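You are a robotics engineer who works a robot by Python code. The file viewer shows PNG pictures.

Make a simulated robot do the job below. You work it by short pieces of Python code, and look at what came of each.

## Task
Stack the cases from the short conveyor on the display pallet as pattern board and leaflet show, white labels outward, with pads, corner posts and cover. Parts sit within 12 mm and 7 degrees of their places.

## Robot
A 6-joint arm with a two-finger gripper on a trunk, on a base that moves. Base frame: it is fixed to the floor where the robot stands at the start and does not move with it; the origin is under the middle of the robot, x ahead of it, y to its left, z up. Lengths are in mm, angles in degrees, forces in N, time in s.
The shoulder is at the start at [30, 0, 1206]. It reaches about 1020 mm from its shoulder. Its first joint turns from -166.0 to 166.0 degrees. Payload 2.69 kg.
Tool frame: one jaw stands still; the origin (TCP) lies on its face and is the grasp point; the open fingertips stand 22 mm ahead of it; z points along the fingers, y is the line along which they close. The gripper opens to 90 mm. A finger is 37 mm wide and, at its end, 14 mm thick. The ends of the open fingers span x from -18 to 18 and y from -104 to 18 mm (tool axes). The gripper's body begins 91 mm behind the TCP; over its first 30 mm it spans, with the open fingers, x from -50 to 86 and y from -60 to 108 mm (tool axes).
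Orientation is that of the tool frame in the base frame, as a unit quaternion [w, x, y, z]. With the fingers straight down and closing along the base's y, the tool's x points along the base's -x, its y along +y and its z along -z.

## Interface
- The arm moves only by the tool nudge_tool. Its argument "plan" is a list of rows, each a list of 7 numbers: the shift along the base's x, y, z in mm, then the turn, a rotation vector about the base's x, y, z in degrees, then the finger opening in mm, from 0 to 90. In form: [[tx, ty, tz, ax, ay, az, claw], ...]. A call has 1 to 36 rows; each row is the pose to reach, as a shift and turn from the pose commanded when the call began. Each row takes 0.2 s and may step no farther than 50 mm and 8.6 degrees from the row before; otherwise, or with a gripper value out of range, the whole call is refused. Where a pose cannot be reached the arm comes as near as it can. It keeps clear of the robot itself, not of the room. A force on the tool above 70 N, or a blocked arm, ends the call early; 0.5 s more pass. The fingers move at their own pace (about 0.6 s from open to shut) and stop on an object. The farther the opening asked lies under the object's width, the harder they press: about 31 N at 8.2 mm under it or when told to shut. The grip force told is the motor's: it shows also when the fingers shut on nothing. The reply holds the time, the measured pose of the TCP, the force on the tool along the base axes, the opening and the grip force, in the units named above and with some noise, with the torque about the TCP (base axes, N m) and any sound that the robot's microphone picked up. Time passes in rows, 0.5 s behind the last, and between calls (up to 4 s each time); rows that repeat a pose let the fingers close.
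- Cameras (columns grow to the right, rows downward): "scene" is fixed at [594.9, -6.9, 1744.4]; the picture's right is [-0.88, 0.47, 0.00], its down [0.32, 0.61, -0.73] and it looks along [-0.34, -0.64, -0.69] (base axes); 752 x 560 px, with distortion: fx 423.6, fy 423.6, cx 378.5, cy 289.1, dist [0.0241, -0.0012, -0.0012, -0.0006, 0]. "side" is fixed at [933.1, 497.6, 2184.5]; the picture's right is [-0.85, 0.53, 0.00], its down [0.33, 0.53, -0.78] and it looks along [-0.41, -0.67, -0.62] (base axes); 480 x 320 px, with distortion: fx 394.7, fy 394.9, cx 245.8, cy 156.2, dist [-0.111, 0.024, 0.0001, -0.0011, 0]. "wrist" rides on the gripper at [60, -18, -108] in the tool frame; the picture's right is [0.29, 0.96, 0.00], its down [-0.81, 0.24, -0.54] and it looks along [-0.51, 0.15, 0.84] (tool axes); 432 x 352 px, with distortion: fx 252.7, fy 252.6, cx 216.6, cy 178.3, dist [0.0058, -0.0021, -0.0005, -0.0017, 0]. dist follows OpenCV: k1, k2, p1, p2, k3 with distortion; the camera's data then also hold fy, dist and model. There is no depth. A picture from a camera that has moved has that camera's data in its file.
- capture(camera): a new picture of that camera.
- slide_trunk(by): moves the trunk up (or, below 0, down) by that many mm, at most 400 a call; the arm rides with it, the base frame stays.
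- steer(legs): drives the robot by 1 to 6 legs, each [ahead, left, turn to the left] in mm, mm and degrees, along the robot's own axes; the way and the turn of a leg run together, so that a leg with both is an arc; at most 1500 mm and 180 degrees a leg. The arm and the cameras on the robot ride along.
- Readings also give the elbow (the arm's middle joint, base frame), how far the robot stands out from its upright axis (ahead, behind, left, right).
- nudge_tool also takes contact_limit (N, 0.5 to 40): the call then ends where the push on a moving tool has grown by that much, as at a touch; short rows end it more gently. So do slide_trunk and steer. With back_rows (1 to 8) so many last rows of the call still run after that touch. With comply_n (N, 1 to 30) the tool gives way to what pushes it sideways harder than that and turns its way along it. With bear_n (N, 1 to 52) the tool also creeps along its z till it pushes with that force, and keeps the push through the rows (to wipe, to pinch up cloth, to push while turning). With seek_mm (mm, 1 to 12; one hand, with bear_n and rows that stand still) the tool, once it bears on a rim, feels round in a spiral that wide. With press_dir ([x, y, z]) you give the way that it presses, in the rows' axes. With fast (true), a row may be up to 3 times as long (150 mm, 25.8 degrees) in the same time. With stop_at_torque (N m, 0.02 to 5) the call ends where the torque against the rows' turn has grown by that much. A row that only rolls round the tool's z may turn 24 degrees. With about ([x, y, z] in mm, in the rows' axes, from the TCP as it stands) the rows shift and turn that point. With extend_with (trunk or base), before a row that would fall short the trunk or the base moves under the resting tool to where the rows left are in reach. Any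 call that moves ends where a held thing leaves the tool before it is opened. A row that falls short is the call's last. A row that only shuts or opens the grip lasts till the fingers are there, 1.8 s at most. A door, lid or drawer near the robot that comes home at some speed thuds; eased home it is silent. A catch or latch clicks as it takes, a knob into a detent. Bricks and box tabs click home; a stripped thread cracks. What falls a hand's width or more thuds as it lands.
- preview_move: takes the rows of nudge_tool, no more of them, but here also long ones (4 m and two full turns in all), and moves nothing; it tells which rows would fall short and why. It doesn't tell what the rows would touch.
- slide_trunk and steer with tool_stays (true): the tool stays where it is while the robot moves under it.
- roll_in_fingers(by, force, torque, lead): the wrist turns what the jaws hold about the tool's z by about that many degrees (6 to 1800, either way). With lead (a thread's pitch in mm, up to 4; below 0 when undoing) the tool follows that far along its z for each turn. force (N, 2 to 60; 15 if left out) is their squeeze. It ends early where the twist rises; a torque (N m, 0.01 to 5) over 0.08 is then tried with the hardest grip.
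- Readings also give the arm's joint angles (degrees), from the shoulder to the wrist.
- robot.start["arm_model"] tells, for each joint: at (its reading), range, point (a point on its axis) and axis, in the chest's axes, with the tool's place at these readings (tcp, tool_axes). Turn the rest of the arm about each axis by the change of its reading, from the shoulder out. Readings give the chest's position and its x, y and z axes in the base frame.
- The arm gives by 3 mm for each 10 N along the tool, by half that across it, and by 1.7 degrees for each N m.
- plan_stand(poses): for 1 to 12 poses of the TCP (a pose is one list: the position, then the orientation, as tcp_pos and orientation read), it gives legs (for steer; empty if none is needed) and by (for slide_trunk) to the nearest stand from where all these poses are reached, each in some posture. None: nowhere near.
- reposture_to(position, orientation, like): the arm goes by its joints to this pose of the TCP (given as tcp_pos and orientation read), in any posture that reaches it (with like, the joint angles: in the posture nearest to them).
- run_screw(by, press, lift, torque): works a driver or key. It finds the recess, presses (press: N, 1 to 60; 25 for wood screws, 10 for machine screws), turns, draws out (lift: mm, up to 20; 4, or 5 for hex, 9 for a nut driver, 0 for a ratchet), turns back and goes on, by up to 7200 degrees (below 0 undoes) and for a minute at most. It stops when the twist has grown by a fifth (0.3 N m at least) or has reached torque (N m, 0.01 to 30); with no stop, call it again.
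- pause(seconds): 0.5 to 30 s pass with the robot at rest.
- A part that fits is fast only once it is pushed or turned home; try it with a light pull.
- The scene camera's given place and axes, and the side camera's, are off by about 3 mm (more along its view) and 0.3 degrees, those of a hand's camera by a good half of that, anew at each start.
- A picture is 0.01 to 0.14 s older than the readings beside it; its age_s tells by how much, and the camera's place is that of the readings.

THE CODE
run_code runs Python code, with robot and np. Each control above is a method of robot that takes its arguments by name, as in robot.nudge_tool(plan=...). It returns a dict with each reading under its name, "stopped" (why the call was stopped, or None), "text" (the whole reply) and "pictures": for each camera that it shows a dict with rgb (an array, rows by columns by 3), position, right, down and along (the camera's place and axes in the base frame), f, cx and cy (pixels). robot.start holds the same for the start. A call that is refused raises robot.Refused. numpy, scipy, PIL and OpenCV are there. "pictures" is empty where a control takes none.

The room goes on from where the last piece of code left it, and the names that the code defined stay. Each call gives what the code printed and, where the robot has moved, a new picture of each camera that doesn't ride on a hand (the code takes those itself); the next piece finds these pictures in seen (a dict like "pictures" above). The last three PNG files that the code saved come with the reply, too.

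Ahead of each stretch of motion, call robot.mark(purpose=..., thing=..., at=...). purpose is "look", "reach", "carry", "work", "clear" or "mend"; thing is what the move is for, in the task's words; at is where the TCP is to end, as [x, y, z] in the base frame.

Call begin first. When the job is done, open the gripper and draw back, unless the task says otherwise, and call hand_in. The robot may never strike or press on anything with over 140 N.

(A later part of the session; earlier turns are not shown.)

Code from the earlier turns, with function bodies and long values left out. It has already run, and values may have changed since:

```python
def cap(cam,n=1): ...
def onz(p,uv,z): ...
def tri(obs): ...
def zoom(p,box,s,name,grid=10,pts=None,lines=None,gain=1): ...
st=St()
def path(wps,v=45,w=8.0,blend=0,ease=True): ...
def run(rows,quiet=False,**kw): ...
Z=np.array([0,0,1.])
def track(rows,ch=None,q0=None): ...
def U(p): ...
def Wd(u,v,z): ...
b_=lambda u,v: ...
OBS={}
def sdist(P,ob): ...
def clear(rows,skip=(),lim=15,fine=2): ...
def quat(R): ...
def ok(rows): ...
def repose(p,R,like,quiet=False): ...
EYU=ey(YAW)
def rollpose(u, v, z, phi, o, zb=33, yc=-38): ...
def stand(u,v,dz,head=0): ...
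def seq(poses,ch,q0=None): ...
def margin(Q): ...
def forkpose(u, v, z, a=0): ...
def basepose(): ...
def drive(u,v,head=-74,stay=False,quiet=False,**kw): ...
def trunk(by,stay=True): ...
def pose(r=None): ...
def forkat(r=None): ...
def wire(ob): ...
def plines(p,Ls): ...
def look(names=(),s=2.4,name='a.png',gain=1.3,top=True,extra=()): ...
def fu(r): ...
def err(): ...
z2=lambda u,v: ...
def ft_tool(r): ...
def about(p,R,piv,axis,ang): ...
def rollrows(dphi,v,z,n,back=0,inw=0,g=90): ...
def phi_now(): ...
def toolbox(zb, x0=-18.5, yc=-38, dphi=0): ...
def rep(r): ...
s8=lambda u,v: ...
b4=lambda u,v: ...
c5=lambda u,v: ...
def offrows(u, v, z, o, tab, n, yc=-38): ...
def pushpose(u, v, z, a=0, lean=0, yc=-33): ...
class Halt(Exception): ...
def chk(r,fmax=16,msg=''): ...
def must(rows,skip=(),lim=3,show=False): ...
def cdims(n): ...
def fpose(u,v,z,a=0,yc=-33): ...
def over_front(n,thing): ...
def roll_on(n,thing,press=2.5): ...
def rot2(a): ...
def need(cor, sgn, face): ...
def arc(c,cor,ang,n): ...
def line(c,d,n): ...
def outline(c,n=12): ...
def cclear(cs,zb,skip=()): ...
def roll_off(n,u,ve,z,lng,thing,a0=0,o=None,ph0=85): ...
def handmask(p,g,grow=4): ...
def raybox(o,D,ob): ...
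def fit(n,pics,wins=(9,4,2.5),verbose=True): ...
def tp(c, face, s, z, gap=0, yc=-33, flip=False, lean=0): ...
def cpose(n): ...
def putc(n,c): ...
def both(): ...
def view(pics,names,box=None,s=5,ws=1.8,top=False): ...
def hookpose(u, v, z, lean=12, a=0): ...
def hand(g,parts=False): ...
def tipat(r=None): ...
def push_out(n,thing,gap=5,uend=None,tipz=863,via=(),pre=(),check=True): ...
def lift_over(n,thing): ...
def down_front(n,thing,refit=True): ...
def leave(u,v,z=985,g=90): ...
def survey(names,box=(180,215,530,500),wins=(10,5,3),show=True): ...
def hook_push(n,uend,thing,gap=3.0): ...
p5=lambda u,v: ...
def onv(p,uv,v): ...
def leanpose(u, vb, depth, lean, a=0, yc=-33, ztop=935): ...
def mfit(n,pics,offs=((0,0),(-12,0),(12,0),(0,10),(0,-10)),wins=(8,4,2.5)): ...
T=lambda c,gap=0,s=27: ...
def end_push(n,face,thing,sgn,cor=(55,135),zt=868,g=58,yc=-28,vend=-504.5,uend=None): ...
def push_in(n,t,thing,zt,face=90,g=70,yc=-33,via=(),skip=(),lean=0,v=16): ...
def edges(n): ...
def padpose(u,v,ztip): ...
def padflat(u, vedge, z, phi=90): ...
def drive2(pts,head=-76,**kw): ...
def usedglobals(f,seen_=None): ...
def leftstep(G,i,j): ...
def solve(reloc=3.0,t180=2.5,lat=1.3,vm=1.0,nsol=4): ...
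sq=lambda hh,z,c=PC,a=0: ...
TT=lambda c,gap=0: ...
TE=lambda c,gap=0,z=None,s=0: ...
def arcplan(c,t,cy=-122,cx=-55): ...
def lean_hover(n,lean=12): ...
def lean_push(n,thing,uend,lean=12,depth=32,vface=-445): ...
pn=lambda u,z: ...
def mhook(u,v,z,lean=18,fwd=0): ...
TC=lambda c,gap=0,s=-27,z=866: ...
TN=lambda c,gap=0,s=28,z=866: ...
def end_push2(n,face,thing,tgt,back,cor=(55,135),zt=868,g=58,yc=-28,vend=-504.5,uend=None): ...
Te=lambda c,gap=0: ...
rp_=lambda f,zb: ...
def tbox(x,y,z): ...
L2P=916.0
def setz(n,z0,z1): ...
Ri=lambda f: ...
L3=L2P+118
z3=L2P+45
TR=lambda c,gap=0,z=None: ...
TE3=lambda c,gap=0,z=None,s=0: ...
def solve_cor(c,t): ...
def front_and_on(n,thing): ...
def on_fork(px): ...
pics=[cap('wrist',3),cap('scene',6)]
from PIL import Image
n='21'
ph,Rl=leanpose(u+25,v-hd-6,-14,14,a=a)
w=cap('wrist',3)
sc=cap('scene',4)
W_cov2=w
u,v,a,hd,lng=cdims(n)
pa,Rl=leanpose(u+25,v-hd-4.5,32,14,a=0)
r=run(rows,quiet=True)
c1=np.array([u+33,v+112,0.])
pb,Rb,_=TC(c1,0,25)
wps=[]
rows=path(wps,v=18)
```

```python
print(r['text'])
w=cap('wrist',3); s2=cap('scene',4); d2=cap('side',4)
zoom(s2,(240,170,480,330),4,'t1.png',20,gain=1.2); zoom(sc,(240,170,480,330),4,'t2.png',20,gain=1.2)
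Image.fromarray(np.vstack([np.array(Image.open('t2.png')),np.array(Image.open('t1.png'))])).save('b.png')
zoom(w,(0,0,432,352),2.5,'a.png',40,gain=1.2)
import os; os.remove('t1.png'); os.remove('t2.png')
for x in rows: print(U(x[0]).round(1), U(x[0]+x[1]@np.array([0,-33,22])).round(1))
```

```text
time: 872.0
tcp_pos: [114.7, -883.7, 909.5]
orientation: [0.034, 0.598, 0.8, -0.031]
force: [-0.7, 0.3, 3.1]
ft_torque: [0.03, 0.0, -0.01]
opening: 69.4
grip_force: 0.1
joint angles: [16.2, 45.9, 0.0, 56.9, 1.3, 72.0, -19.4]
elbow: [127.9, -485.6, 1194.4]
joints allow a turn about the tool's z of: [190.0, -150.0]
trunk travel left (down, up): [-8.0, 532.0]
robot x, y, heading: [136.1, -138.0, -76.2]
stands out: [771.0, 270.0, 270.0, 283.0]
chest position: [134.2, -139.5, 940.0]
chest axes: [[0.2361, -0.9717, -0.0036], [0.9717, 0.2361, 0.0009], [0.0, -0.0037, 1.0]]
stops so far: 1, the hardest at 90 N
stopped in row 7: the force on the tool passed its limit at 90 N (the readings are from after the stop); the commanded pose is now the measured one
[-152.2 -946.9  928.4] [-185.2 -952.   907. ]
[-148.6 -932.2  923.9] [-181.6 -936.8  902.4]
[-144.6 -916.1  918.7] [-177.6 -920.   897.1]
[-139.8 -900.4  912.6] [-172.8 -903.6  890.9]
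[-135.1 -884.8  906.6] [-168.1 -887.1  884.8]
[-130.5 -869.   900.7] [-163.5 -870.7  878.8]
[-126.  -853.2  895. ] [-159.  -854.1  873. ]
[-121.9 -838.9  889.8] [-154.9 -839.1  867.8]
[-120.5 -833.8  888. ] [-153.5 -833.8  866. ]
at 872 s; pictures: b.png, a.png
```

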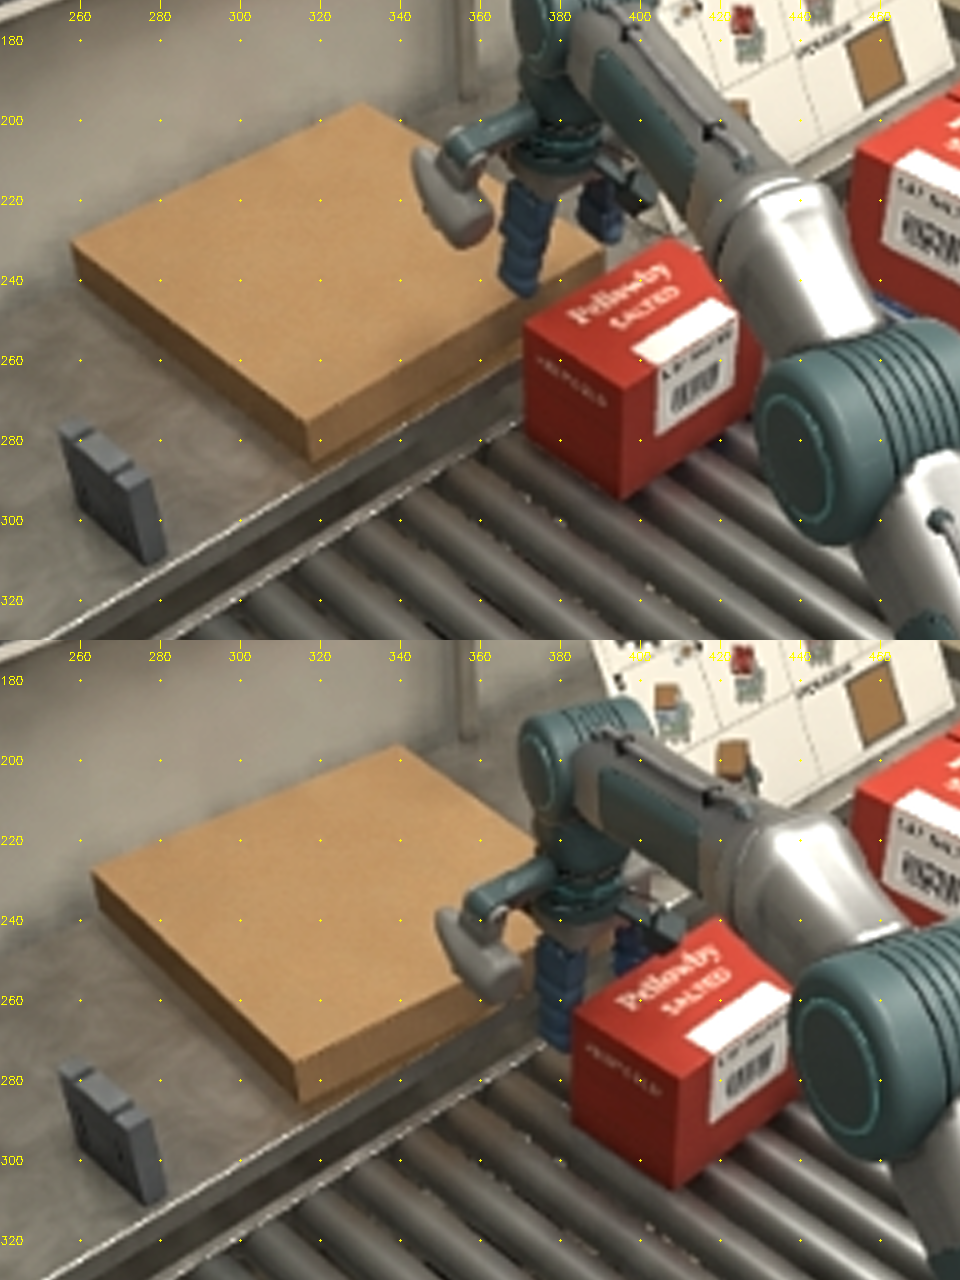

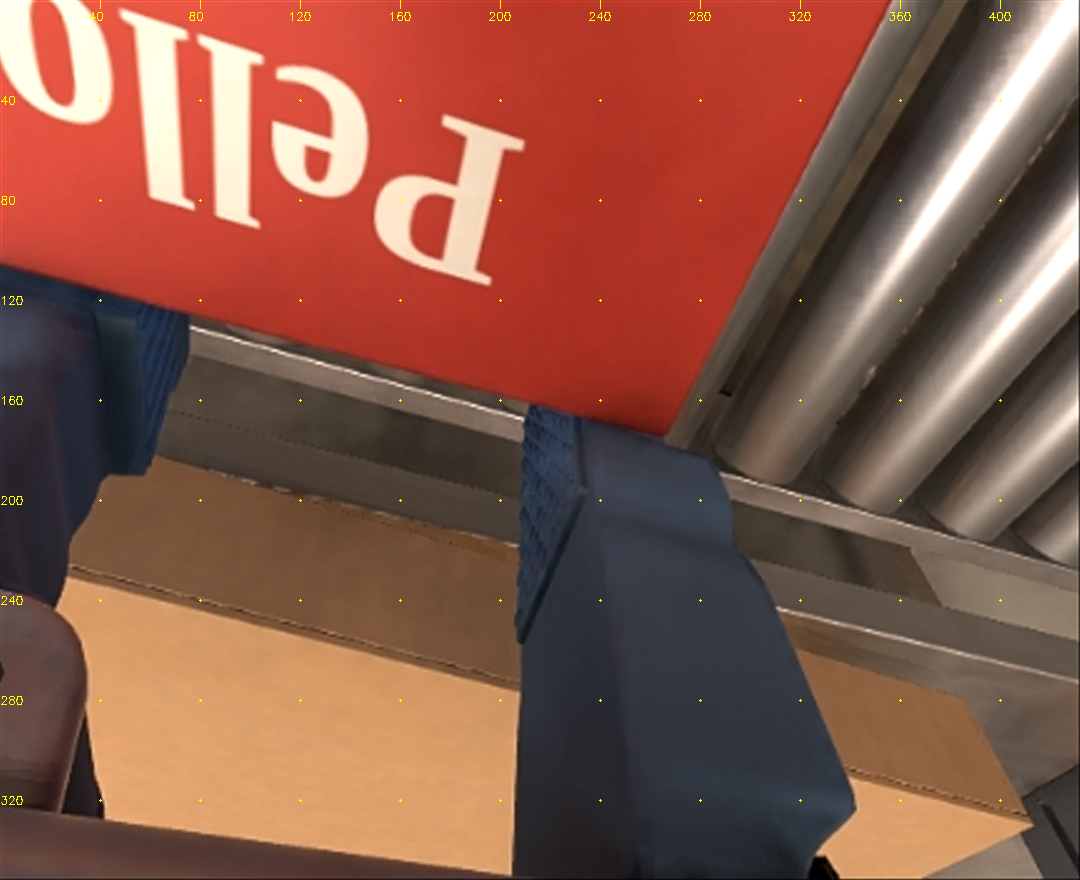

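```python
W_cov3=w
f=forkat(); putc(n,[f[0]-27,f[1]+54.5+12,0]); x=fit(n,[w,s2],wins=(10,5,3))
view([w,s2],[n],ws=2)
# cover corners before (scene sc, wrist W_cov2)
print('near -u top',[U(x) if i==0 else x for i,x in enumerate(tri([(sc,(391,233)),(W_cov2,(58,96))]))])
print('near +u top (after)',[U(x) if i==0 else x for i,x in enumerate(tri([(s2,(314.5,275.5)),(w,(413,330))]))])
print('near +u bottom (after)',[U(x) if i==0 else x for i,x in enumerate(tri([(s2,(315,286)),(w,(386,280))]))])
print('far -u top',[U(x) if i==0 else x for i,x in enumerate(tri([(sc,(330.5,195.5)),(W_cov2,(86,279))]))])
for z in (895,900,905,910):
    print(z,U(onz(sc,[(258,231),(330.5,195.5),(391,233),(317,275)],z))[:,:2].round(0).tolist(),U(onz(s2,[(263,228),(340,196),(314.5,275.5)],z))[:,:2].round(0).tolist())
```

```text
fit 21 [-197.9 -808.8    1.4] moved [0.6 8.  1.4] n 114 inl 0.90
near -u top [array([-258.9, -967.9,  915.2]), [array([-0.4, -0.2]), array([-1. , -2.6])]]
near +u top (after) [array([  56.1, -970.6,  919.8]), [array([-0.1, -0.3]), array([ 0.2, -1.3])]]
near +u bottom (after) [array([  58. , -972.7,  876.8]), [array([-0. , -0.1]), array([ 0.1, -0.4])]]
far -u top [array([ -265.7, -1287.5,   916.1]), [array([ 0.1, -0.3]), array([ 0.7, -0.5])]]
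895 [[38.0, -1308.0], [-285.0, -1315.0], [-279.0, -985.0], [34.0, -990.0]] [[16.0, -1311.0], [-309.0, -1287.0], [41.0, -993.0]]
900 [[41.0, -1301.0], [-280.0, -1308.0], [-274.0, -981.0], [38.0, -985.0]] [[20.0, -1304.0], [-304.0, -1280.0], [44.0, -989.0]]
905 [[44.0, -1294.0], [-275.0, -1301.0], [-269.0, -976.0], [41.0, -980.0]] [[23.0, -1298.0], [-299.0, -1274.0], [47.0, -984.0]]
910 [[48.0, -1288.0], [-270.0, -1294.0], [-264.0, -971.0], [44.0, -975.0]] [[26.0, -1291.0], [-294.0, -1267.0], [51.0, -979.0]]
at 872 s; pictures: a.png
```

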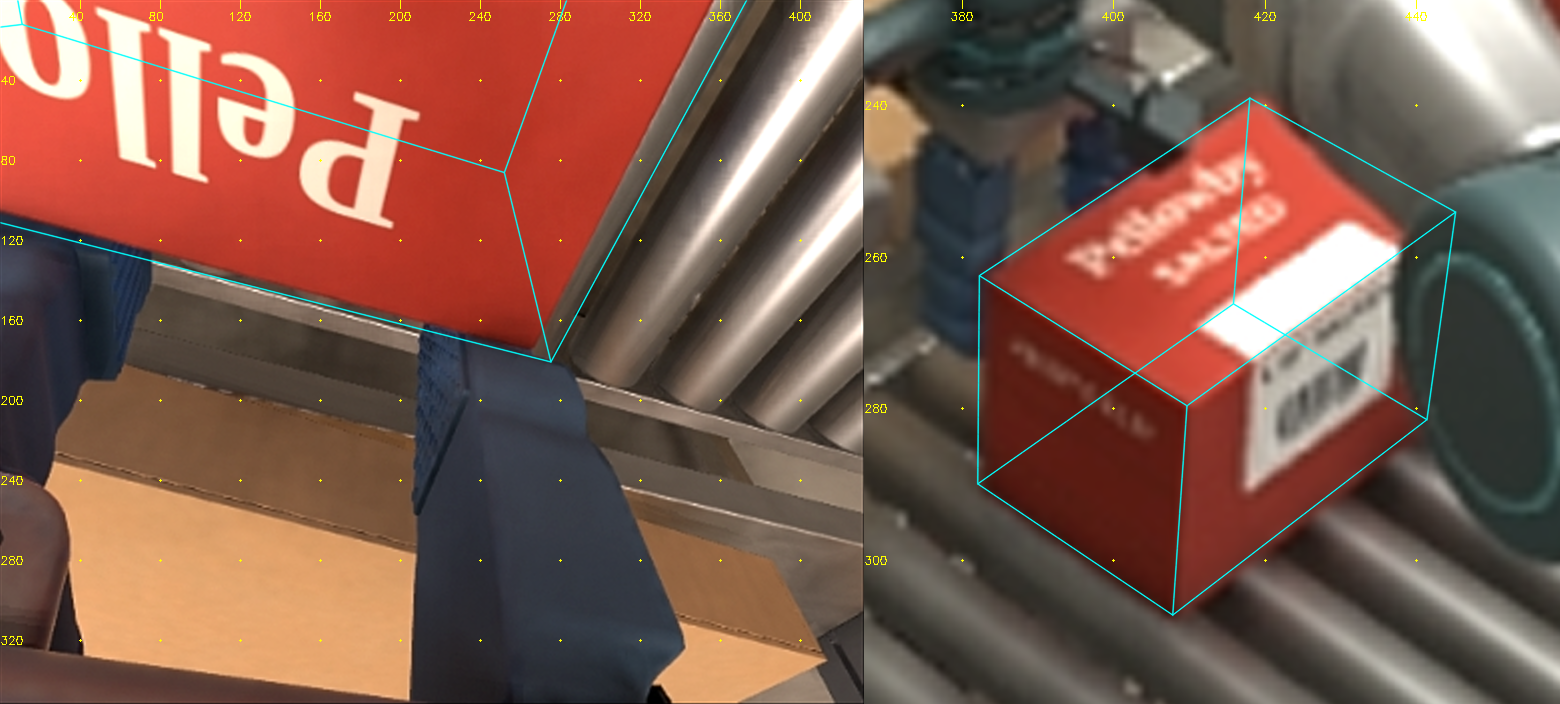

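```python
OBS['cover']=(np.array([-115.5,-1114.5,888.]),np.array([161.,159.,31.]),-4.4)
putc(n,[-198.5,-807.5,1.4]); c=cpose(n)
pa,Ra,_=TC(c,5,21)
robot.mark(purpose='mend',thing='red case',at=list(map(float,pa)))
b=st.p-EYU*10+Z*2
rows=path([(b,st.R,70),(pa+Z*20,Ra,70),(pa,Ra,70)],v=20,w=5); must(rows,lim=1,show=True)
r=run(rows,quiet=True); rep(r); chk(r,3,'behind')
c1=np.array([-175,-747,0.]); s=line(c,c1,4)+arc(c1,(-103,33),46,11)
r2=[TC(c,0,21)]+[TC(x,0,21) for x in s]; must(r2,skip=[n],show=True); print(cclear(s,822,skip=[n]))
robot.mark(purpose='carry',thing='red case',at=list(map(float,r2[-1][0])))
r=run(r2,quiet=True); rep(r); chk(r,10,'turn'); putc(n,s[-1])
pics=both(); x=fit(n,pics,wins=(8,4)); view(pics,[n])
```

```text
clear {('21', 'F'): (3.1, 0), ('21', 'M'): (1.2, 0)}
  phi 0.0 Fw [-0.2  0.1 -0.7] Ft [ 0.1 -0.2  0.7] Mt [-0.01, 0.02, 0.0] fork [-180.6 -887.5  864.8] J [16.3, 52.4, 0.0, 47.6, 0.1, 79.8, -20.2] 
  clear {}
{'endstop': 11.3}
  phi -0.2 Fw [ 1.9 -0.2  0.5] Ft [-1.5  1.1 -0.5] Mt [-0.02, 0.07, 0.01] fork [-118.  -702.8  864.9] J [18.5, 20.1, 0.0, 104.3, 0.0, 55.6, -67.2] 
  fit 21 [-181.4 -660.9   43.2] moved [ 1.3  1.9 -2.8] n 86 inl 0.78
at 877 s; pictures: scene, side, a.png
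```

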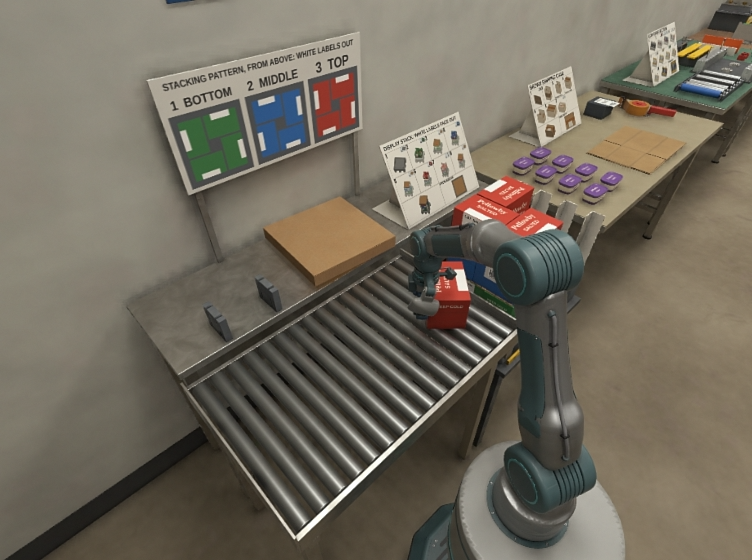

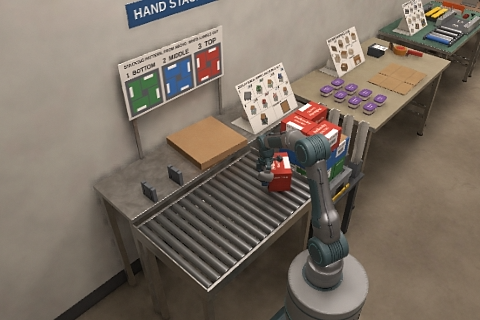

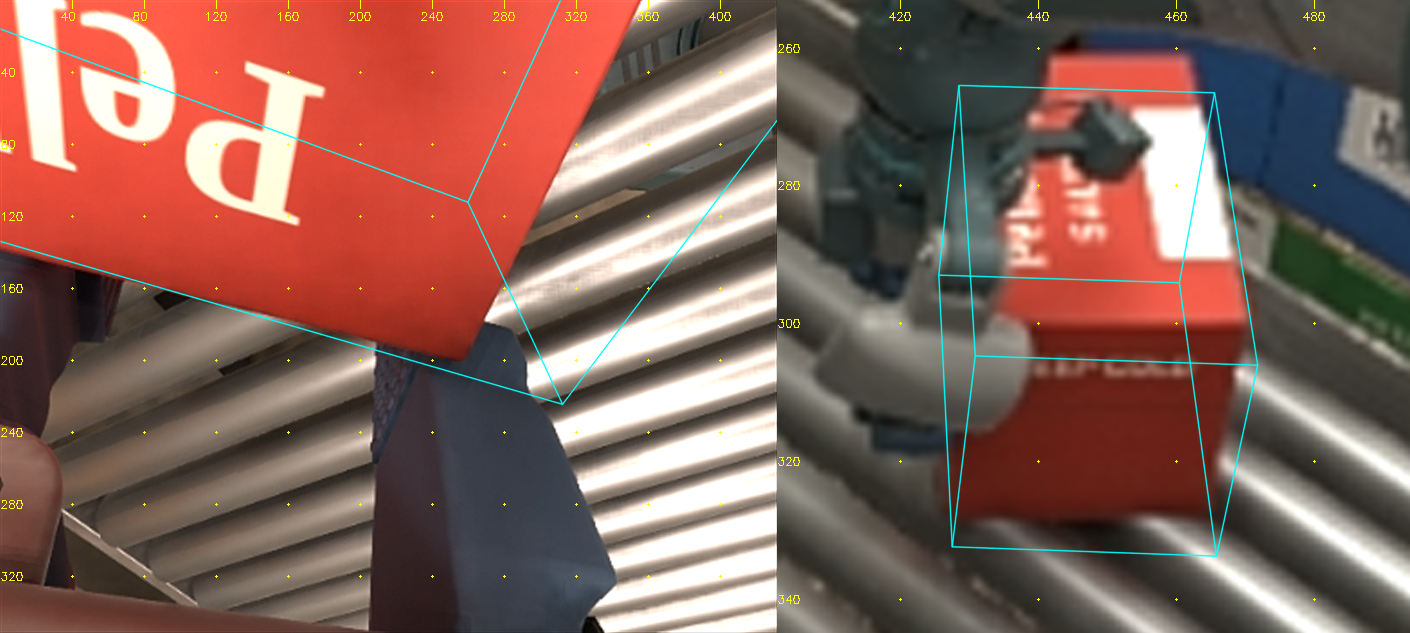

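```python
putc(n,[-191,-671,45.5]); x=fit(n,pics,wins=(5,3,2)); view(pics,[n])
c=cpose(n); Te=lambda c,gap=0:(*tp(c,180,0,868,gap,-28,flip=True),58)
pa,Ra,_=Te(c,8); b=st.p-st.R[:,0]*6+Z*6; up=b.copy(); up[2]=977
rows=path([(b,st.R,st.g),(up,st.R,st.g),(pa+Z*85,Ra,58),(pa,Ra,58)],v=42,w=8.3,blend=0.45); print(ok(rows),clear(rows,lim=40),margin(track(rows)))
```

```text
fit 21 [-192.7 -676.7   44.7] moved [-1.7 -5.7 -0.8] n 87 inl 0.91
every row is in reach {('21', 'F'): (-0.1, 0), ('21', 'M'): (1.4, 0), ('endstop', 'M'): (30.0, 16)} (34, 5, 57, 0)
at 877 s; pictures: scene, side, a.png
```

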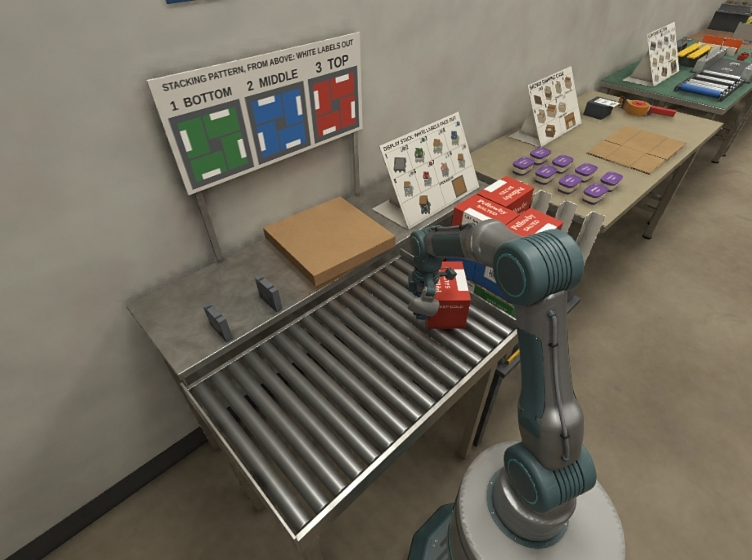

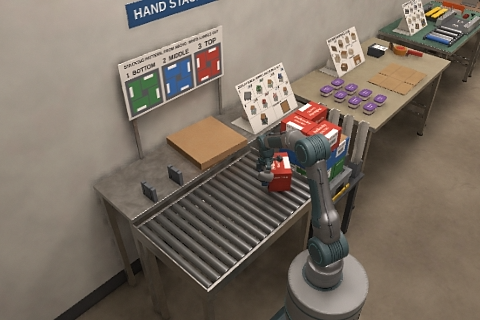

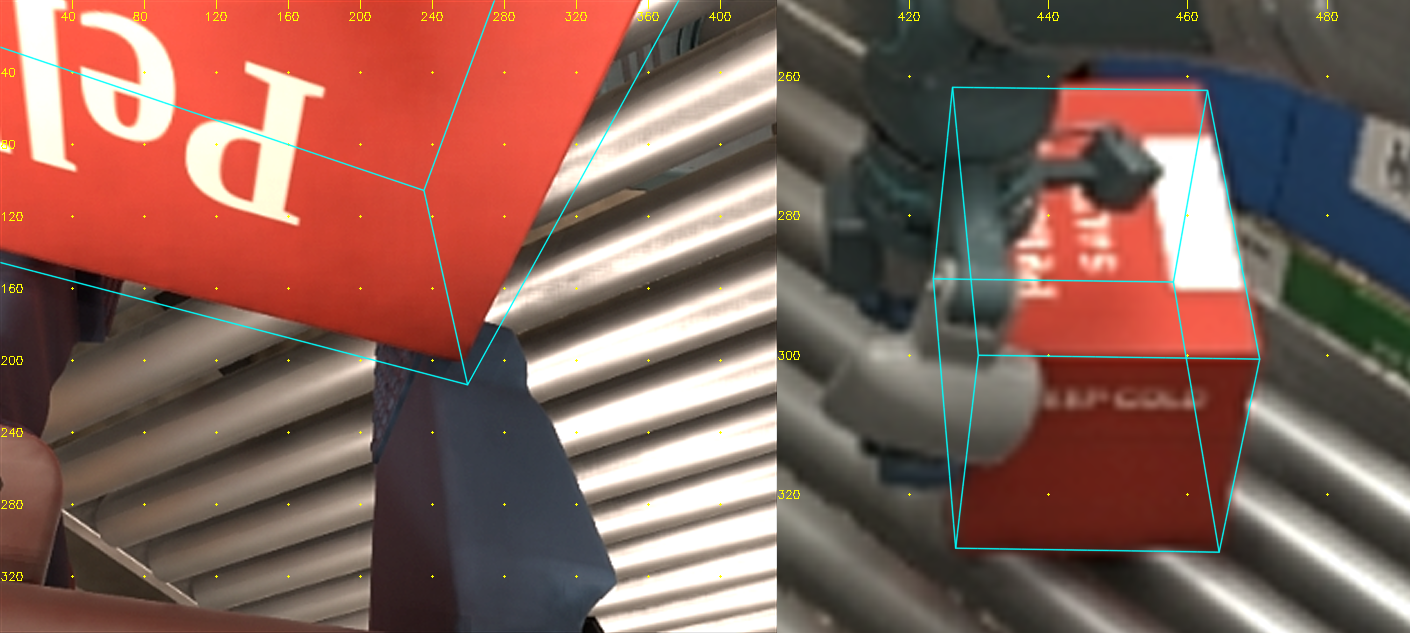

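```python
putc(n,[-195.5,-675.7,45.3])
end_push2(n,180,'red case',90,back=-1)
pics=both(); c0=cpose(n); x=fit(n,pics,wins=(8,4)); view(pics,[n])
```

```text
clear {('21', 'F'): (3.4, 0), ('21', 'M'): (4.2, 0)}
  fit 21 [-196.3 -678.1   46.2] moved [-0.8 -2.4  0.9] n 33 inl 0.79
  after turn [-120.8 -600.    90. ]
{'endstop': 9.6} (31, 3, 52, 0)
  phi 0.2 Fw [ 1.3 -3.6 -0.3] Ft [-3.6  1.3  0.3] Mt [-0.05, 0.05, -0.06] fork [-130.8 -605.9  868.5] J [21.9, 12.1, 0.0, 115.6, 0.2, 52.2, -24.5] 
  fit 21 [-121.6 -505.    88.9] moved [-0.9 -0.5 -1.1] n 140 inl 0.96
at 886 s; pictures: scene, side, a.png
```

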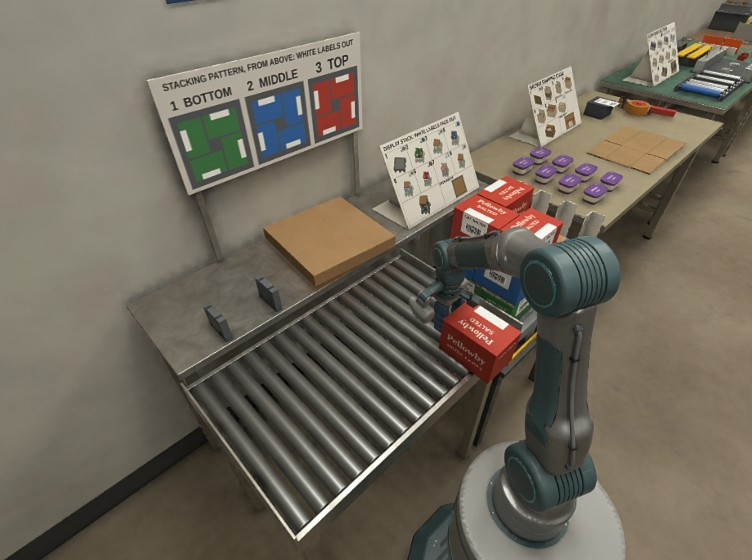

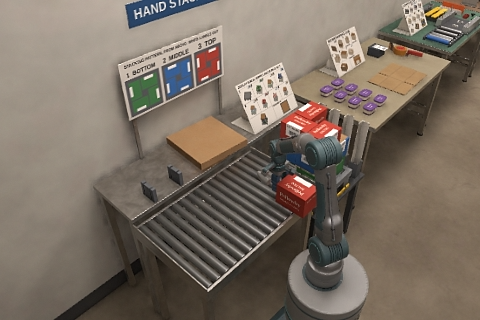

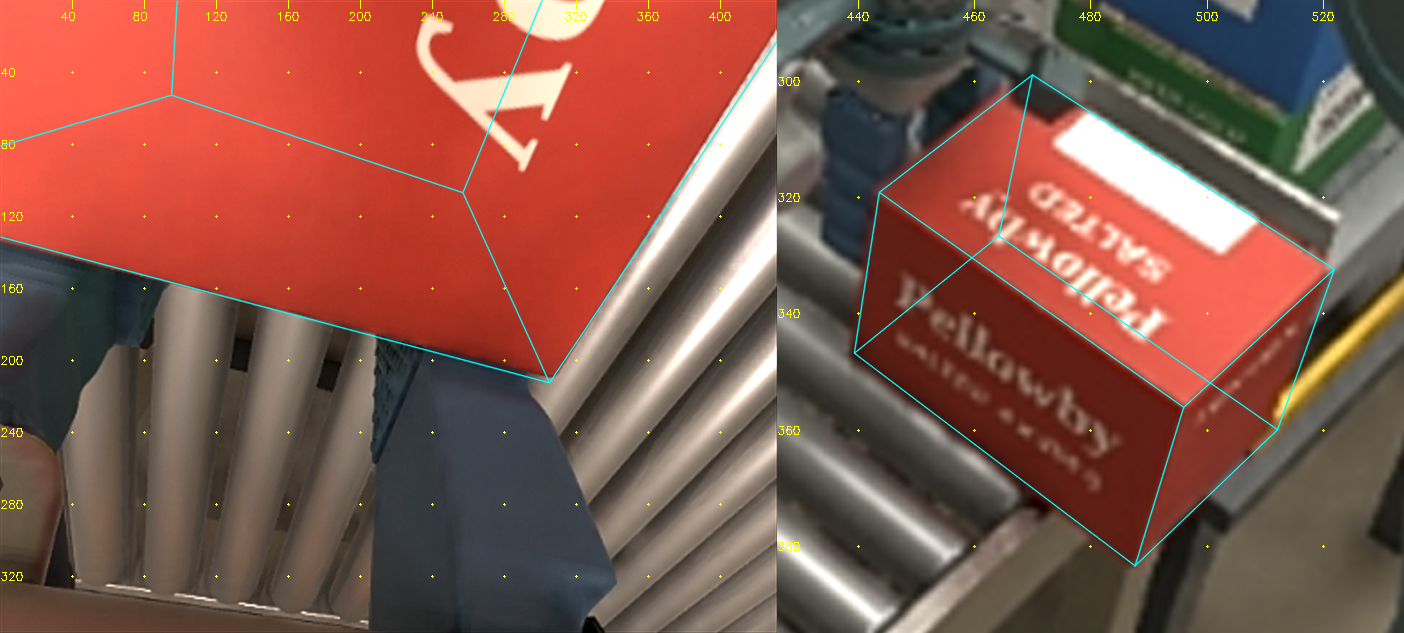

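```python
u,v,a,hd,lng=cdims(n)
p4,R4=fpose(u,v+hd+18.5+8,828,0,-31)
robot.mark(purpose='reach',thing='red case',at=list(map(float,p4)))
b=st.p-EYU*6+Z*8; up=b.copy(); up[2]=982
rows=path([(b,st.R,st.g),(up,st.R,66)],v=42,blend=0.4); must(rows,lim=1,show=True); r=run(rows,quiet=True); chk(r,4)
r=drive(u+548,-170,-76,stay=True)
front_and_on(n,'red case')
```

```text
clear {('21', 'F'): (2.3, 0), ('21', 'M'): (3.8, 0)}
t 895.2 tcp [80.1, -615.1, 979.7] F [-0.2, 0.1, 1.0] M [0.01, 0.0, 0.01] open 65.5 0.0 J [49.2, 38.3, 0.0, 59.6, 0.1, 82.1, -51.5] stop None
  base [ 429.3 -168.9] -76.1 tcp [ -92.5 -613.4  979.7]
  fit 21 [-122.5 -505.3   89.7] moved [-0.9 -0.3  0.8] n 98 inl 0.78
  phi 0.2 Fw [ 0.1 -0.5 -0.4] Ft [-0.5  0.1  0.4] Mt [0.01, -0.03, -0.02] fork [-130.6 -402.6  827. ] J [66.4, 28.4, 0.0, 97.7, 0.3, 53.8, -68.5] stopped in row 5: the force on the tool changed by as much as was asked; the commanded pose now lies on the row's line, as far along as the tool got
  phi 39.9 Fw [-1.3  6.2  1.7] Ft [ 3.7 -1.4 -5.3] Mt [0.03, -0.4, 0.04] fork [-129.1 -413.7  779.9] J [82.4, 33.6, 0.0, 109.2, 57.0, 49.4, -127.8] 
  phi 88.4 Fw [  0.8  -0.4 -11. ] Ft [11.   0.7  0.7] Mt [-0.02, -0.3, 0.34] fork [-130.3 -389.3  759.1] J [95.5, 58.9, 0.0, 103.6, 82.4, 90.7, -162.1] 
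  weight 11.0 CoM y,z -31.0 -28.0
at 905 s; pictures: scene, side
```

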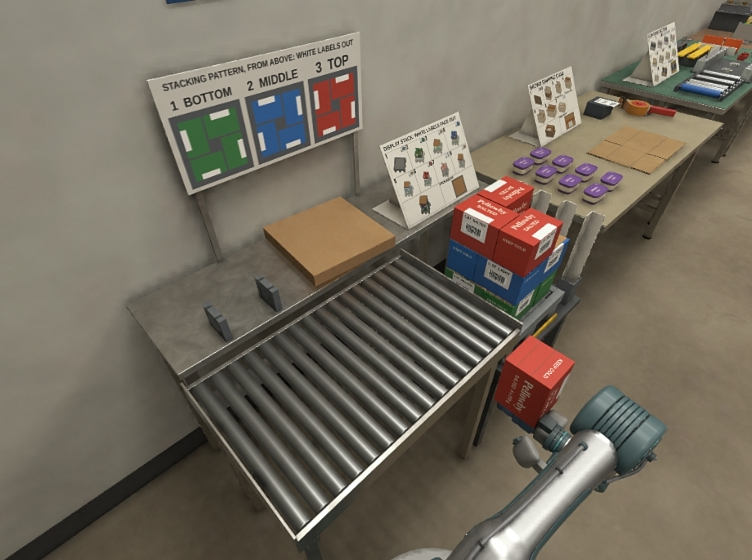

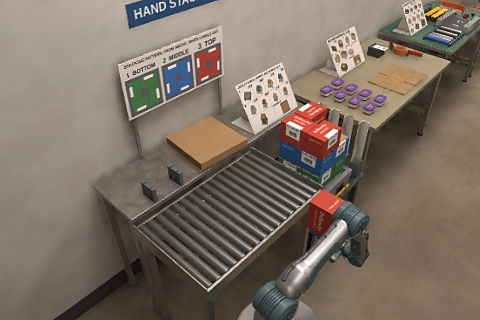

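```python
S_posts=cap('scene',6); D_posts=cap('side',6)
robot.mark(purpose='carry',thing='red case',at=list(map(float,rollpose(-608,-541,914.5,0,44,29,-31)[0])))
r=drive(-608+550,-170,-76)
F,M=ft_tool(r); print(F.round(1),(-M[2]/F[0]*1000).round(0),(M[1]/F[0]*1000).round(0))
s3=cap('scene',4); zoom(s3,(440,160,680,400),4,'a.png',20,gain=1.2)
```

```text
t 921.8 tcp [-476.1, -504.7, 759.9] F [0.3, 0.9, -11.3] M [-0.2, -0.42, 0.01] open 65.6 0.0 J [95.5, 58.9, 0.0, 103.6, 82.4, 90.7, -162.1] stop None
  base [ -76.5 -162.1] -77.3 tcp [-596.8 -353.9  759.9]
[11.3  0.4 -0.5] -31.0 -27.0
at 922 s; pictures: scene, side, a.png
```

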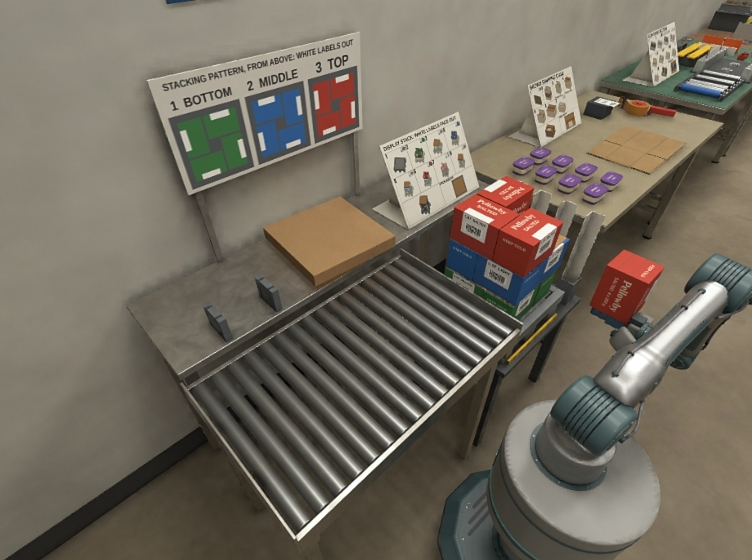

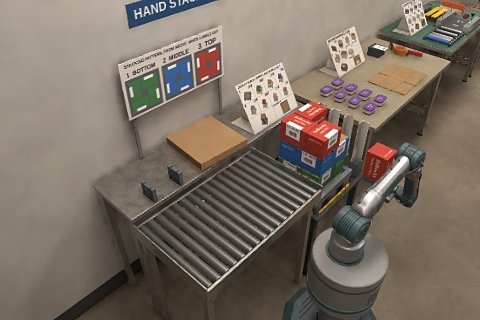

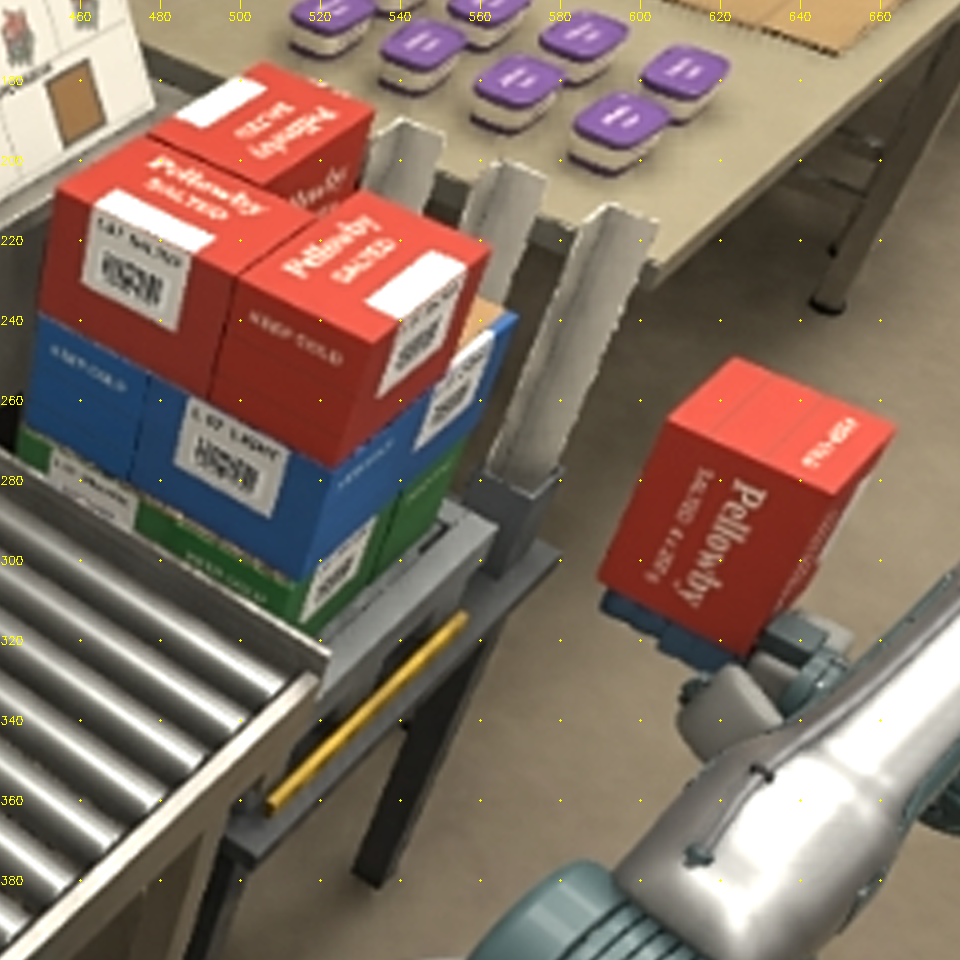

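```python
roll_off(n,-608,-541,914.5,False,'red case',a0=90,o=44); setz(n,L2P,L3)
pics=both(); c0=cpose(n); x=fit(n,pics[:1],wins=(6,3)); view(pics,[n,'13'])
```

```text
joints (10, 6, 51, 0)
  phi 43.9 Fw [-0.8  8.4 -4.7] Ft [ 9.3 -0.9 -2.5] Mt [-0.17, 0.1, 0.29] fork [-615.9 -487.4  877.8] J [73.9, 25.0, 0.0, 107.2, 57.6, 52.9, -115.2] 
  phi -0.0 Fw [0.4 4.2 0. ] Ft [4.2 0.4 0. ] Mt [-0.03, -0.12, -0.02] fork [-617.  -478.7  923.8] J [57.2, 25.6, 0.0, 86.2, 0.0, 67.9, -60.2] 
  case at [-610.  -578.2  971. ]
  fit 21 [-610.  -578.1   89.7] moved [-0.   0.1 -0.3] n 15 inl 0.93
at 927 s; pictures: scene, side, a.png
```

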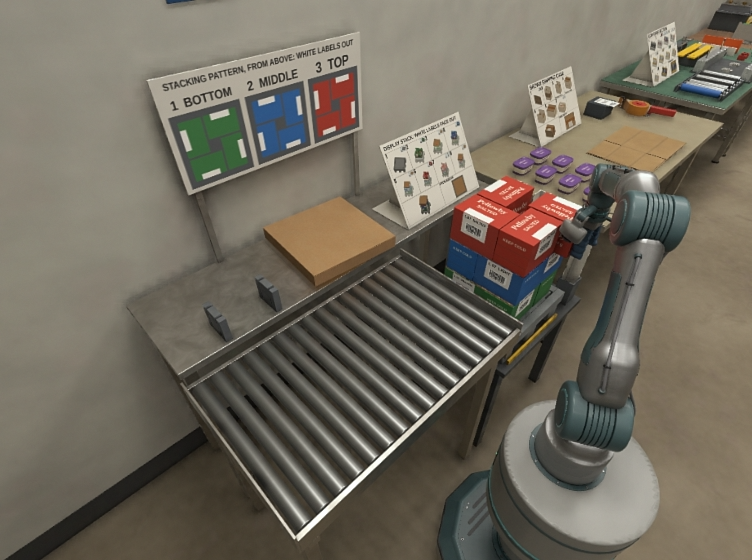

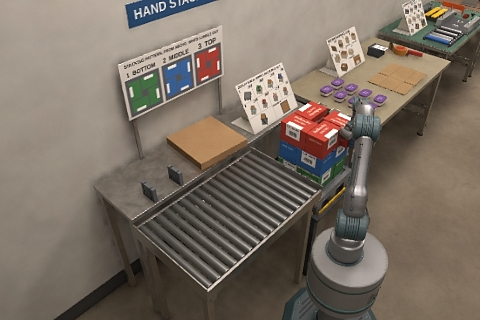

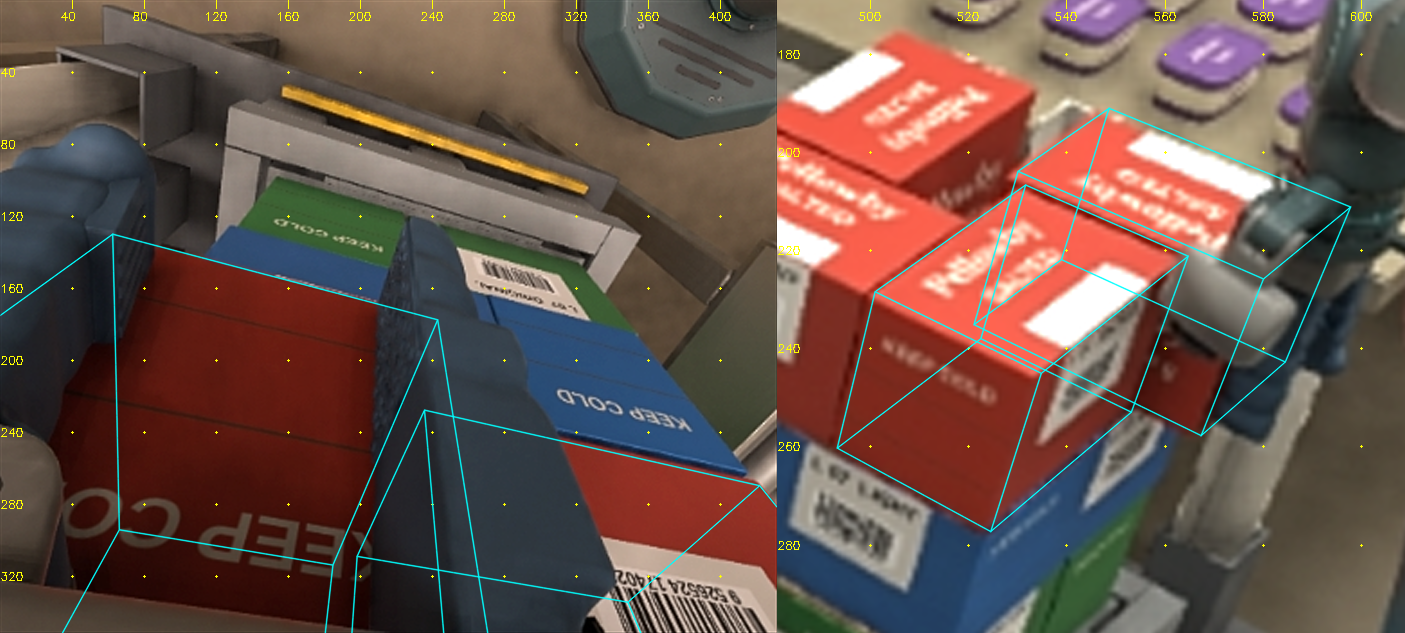

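```python
push_in(n,[-603,-621,90],'red case',z3,face=0,g=58,yc=-28,skip=['13'])
robot.mark(purpose='clear',thing='red case',at=list(map(float,fpose(-600,-505,1085)[0])))
p1,R1=fpose(-600,-505,1085)
rows=path([(st.p+EYU*10+Z*12,st.R,58),(p1,R1,70)],v=42,blend=0.5); must(rows,lim=1,show=True); r=run(rows,quiet=True); chk(r,4)
W_r4=cap('wrist',3); view([W_r4],[n,'13','10','02'],top=True,ws=3)
```

```text
case clear {'10': 2.0, '13': 2.8}
  phi -0.1 Fw [-0.6  5.2 -0.6] Ft [ 5.2 -0.6  0.6] Mt [-0.01, -0.01, 0.19] fork [-614.5 -522.3  960.4] J [53.5, 27.3, 0.0, 77.6, -0.2, 74.9, -56.3] 
  clear {('13', 'F'): (7.8, 0), ('21', 'F'): (2.8, 0), ('21', 'M'): (2.8, 0), ('13', 'blob'): (16.8, 0)}
at 931 s; pictures: scene, side, a.png
```

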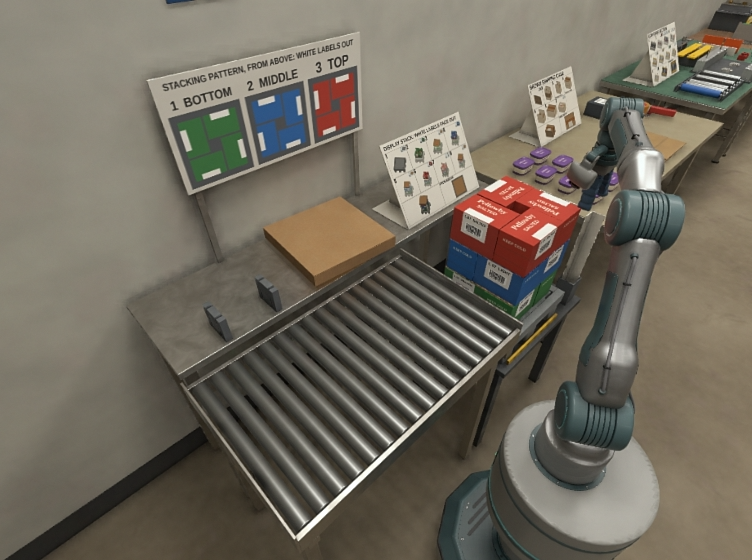

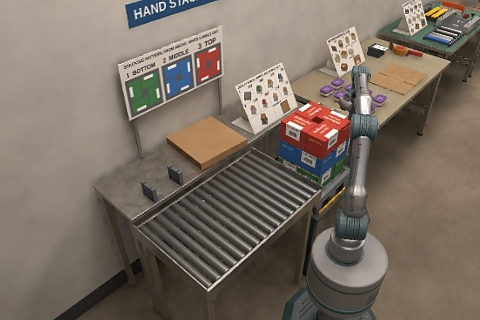

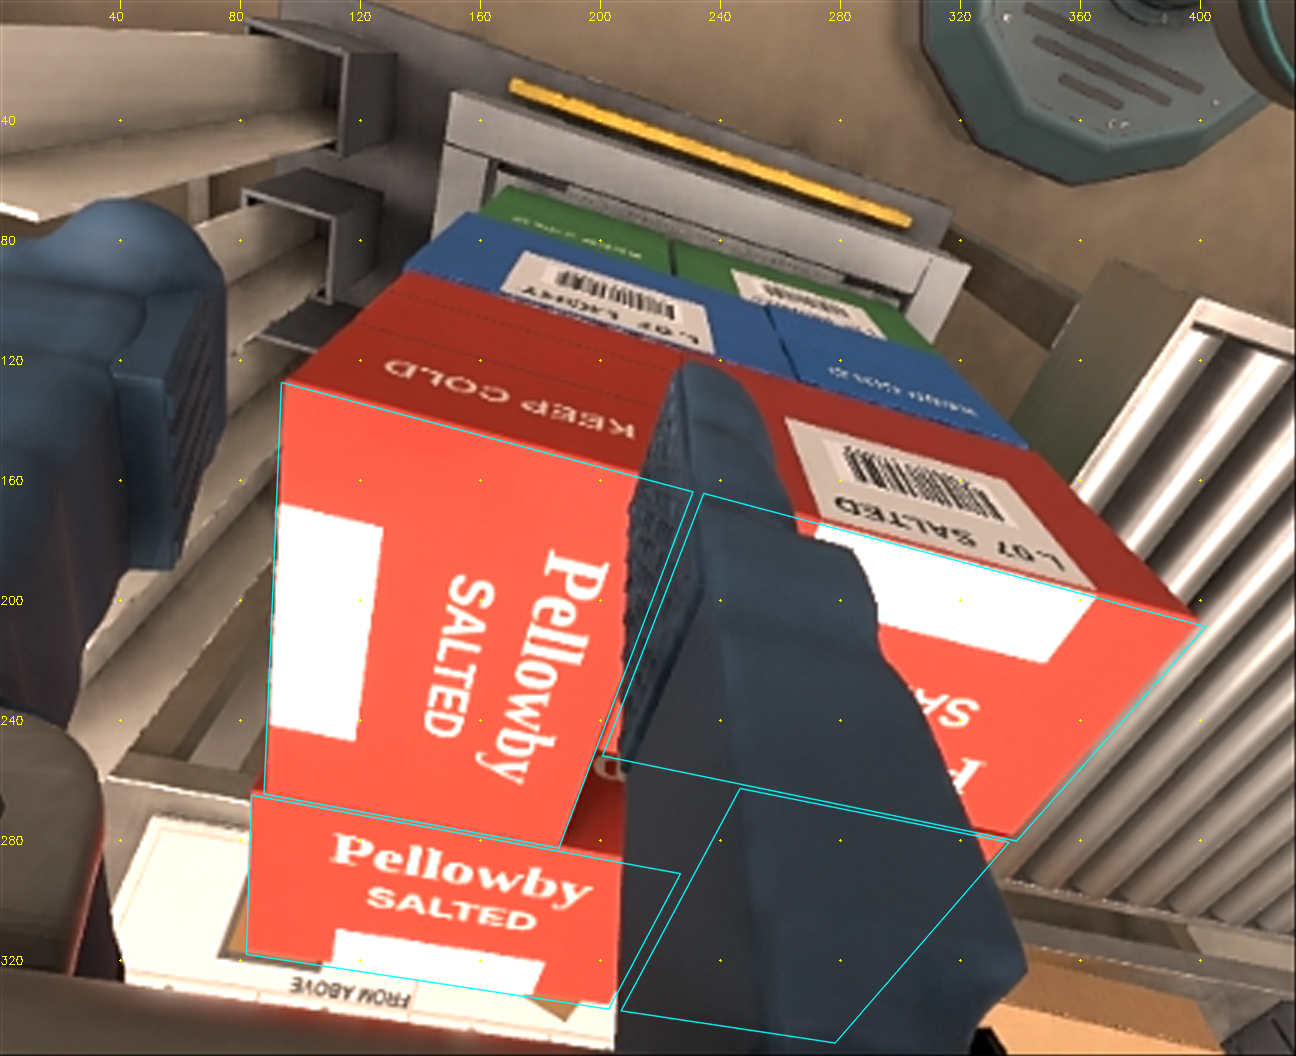

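```python
zoom(S_posts,(520,175,620,310),8,'a.png',10,gain=1.15)
zoom(D_posts,(320,100,385,190),11,'b.png',10,gain=1.15)
zoom(W_r4,(0,0,150,280),4,'c.png',20,gain=1.15)
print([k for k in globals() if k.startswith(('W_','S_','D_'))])
```

```text
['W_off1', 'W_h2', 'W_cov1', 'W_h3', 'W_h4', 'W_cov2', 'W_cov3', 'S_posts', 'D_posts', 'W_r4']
at 931 s; pictures: a.png, b.png, c.png
```

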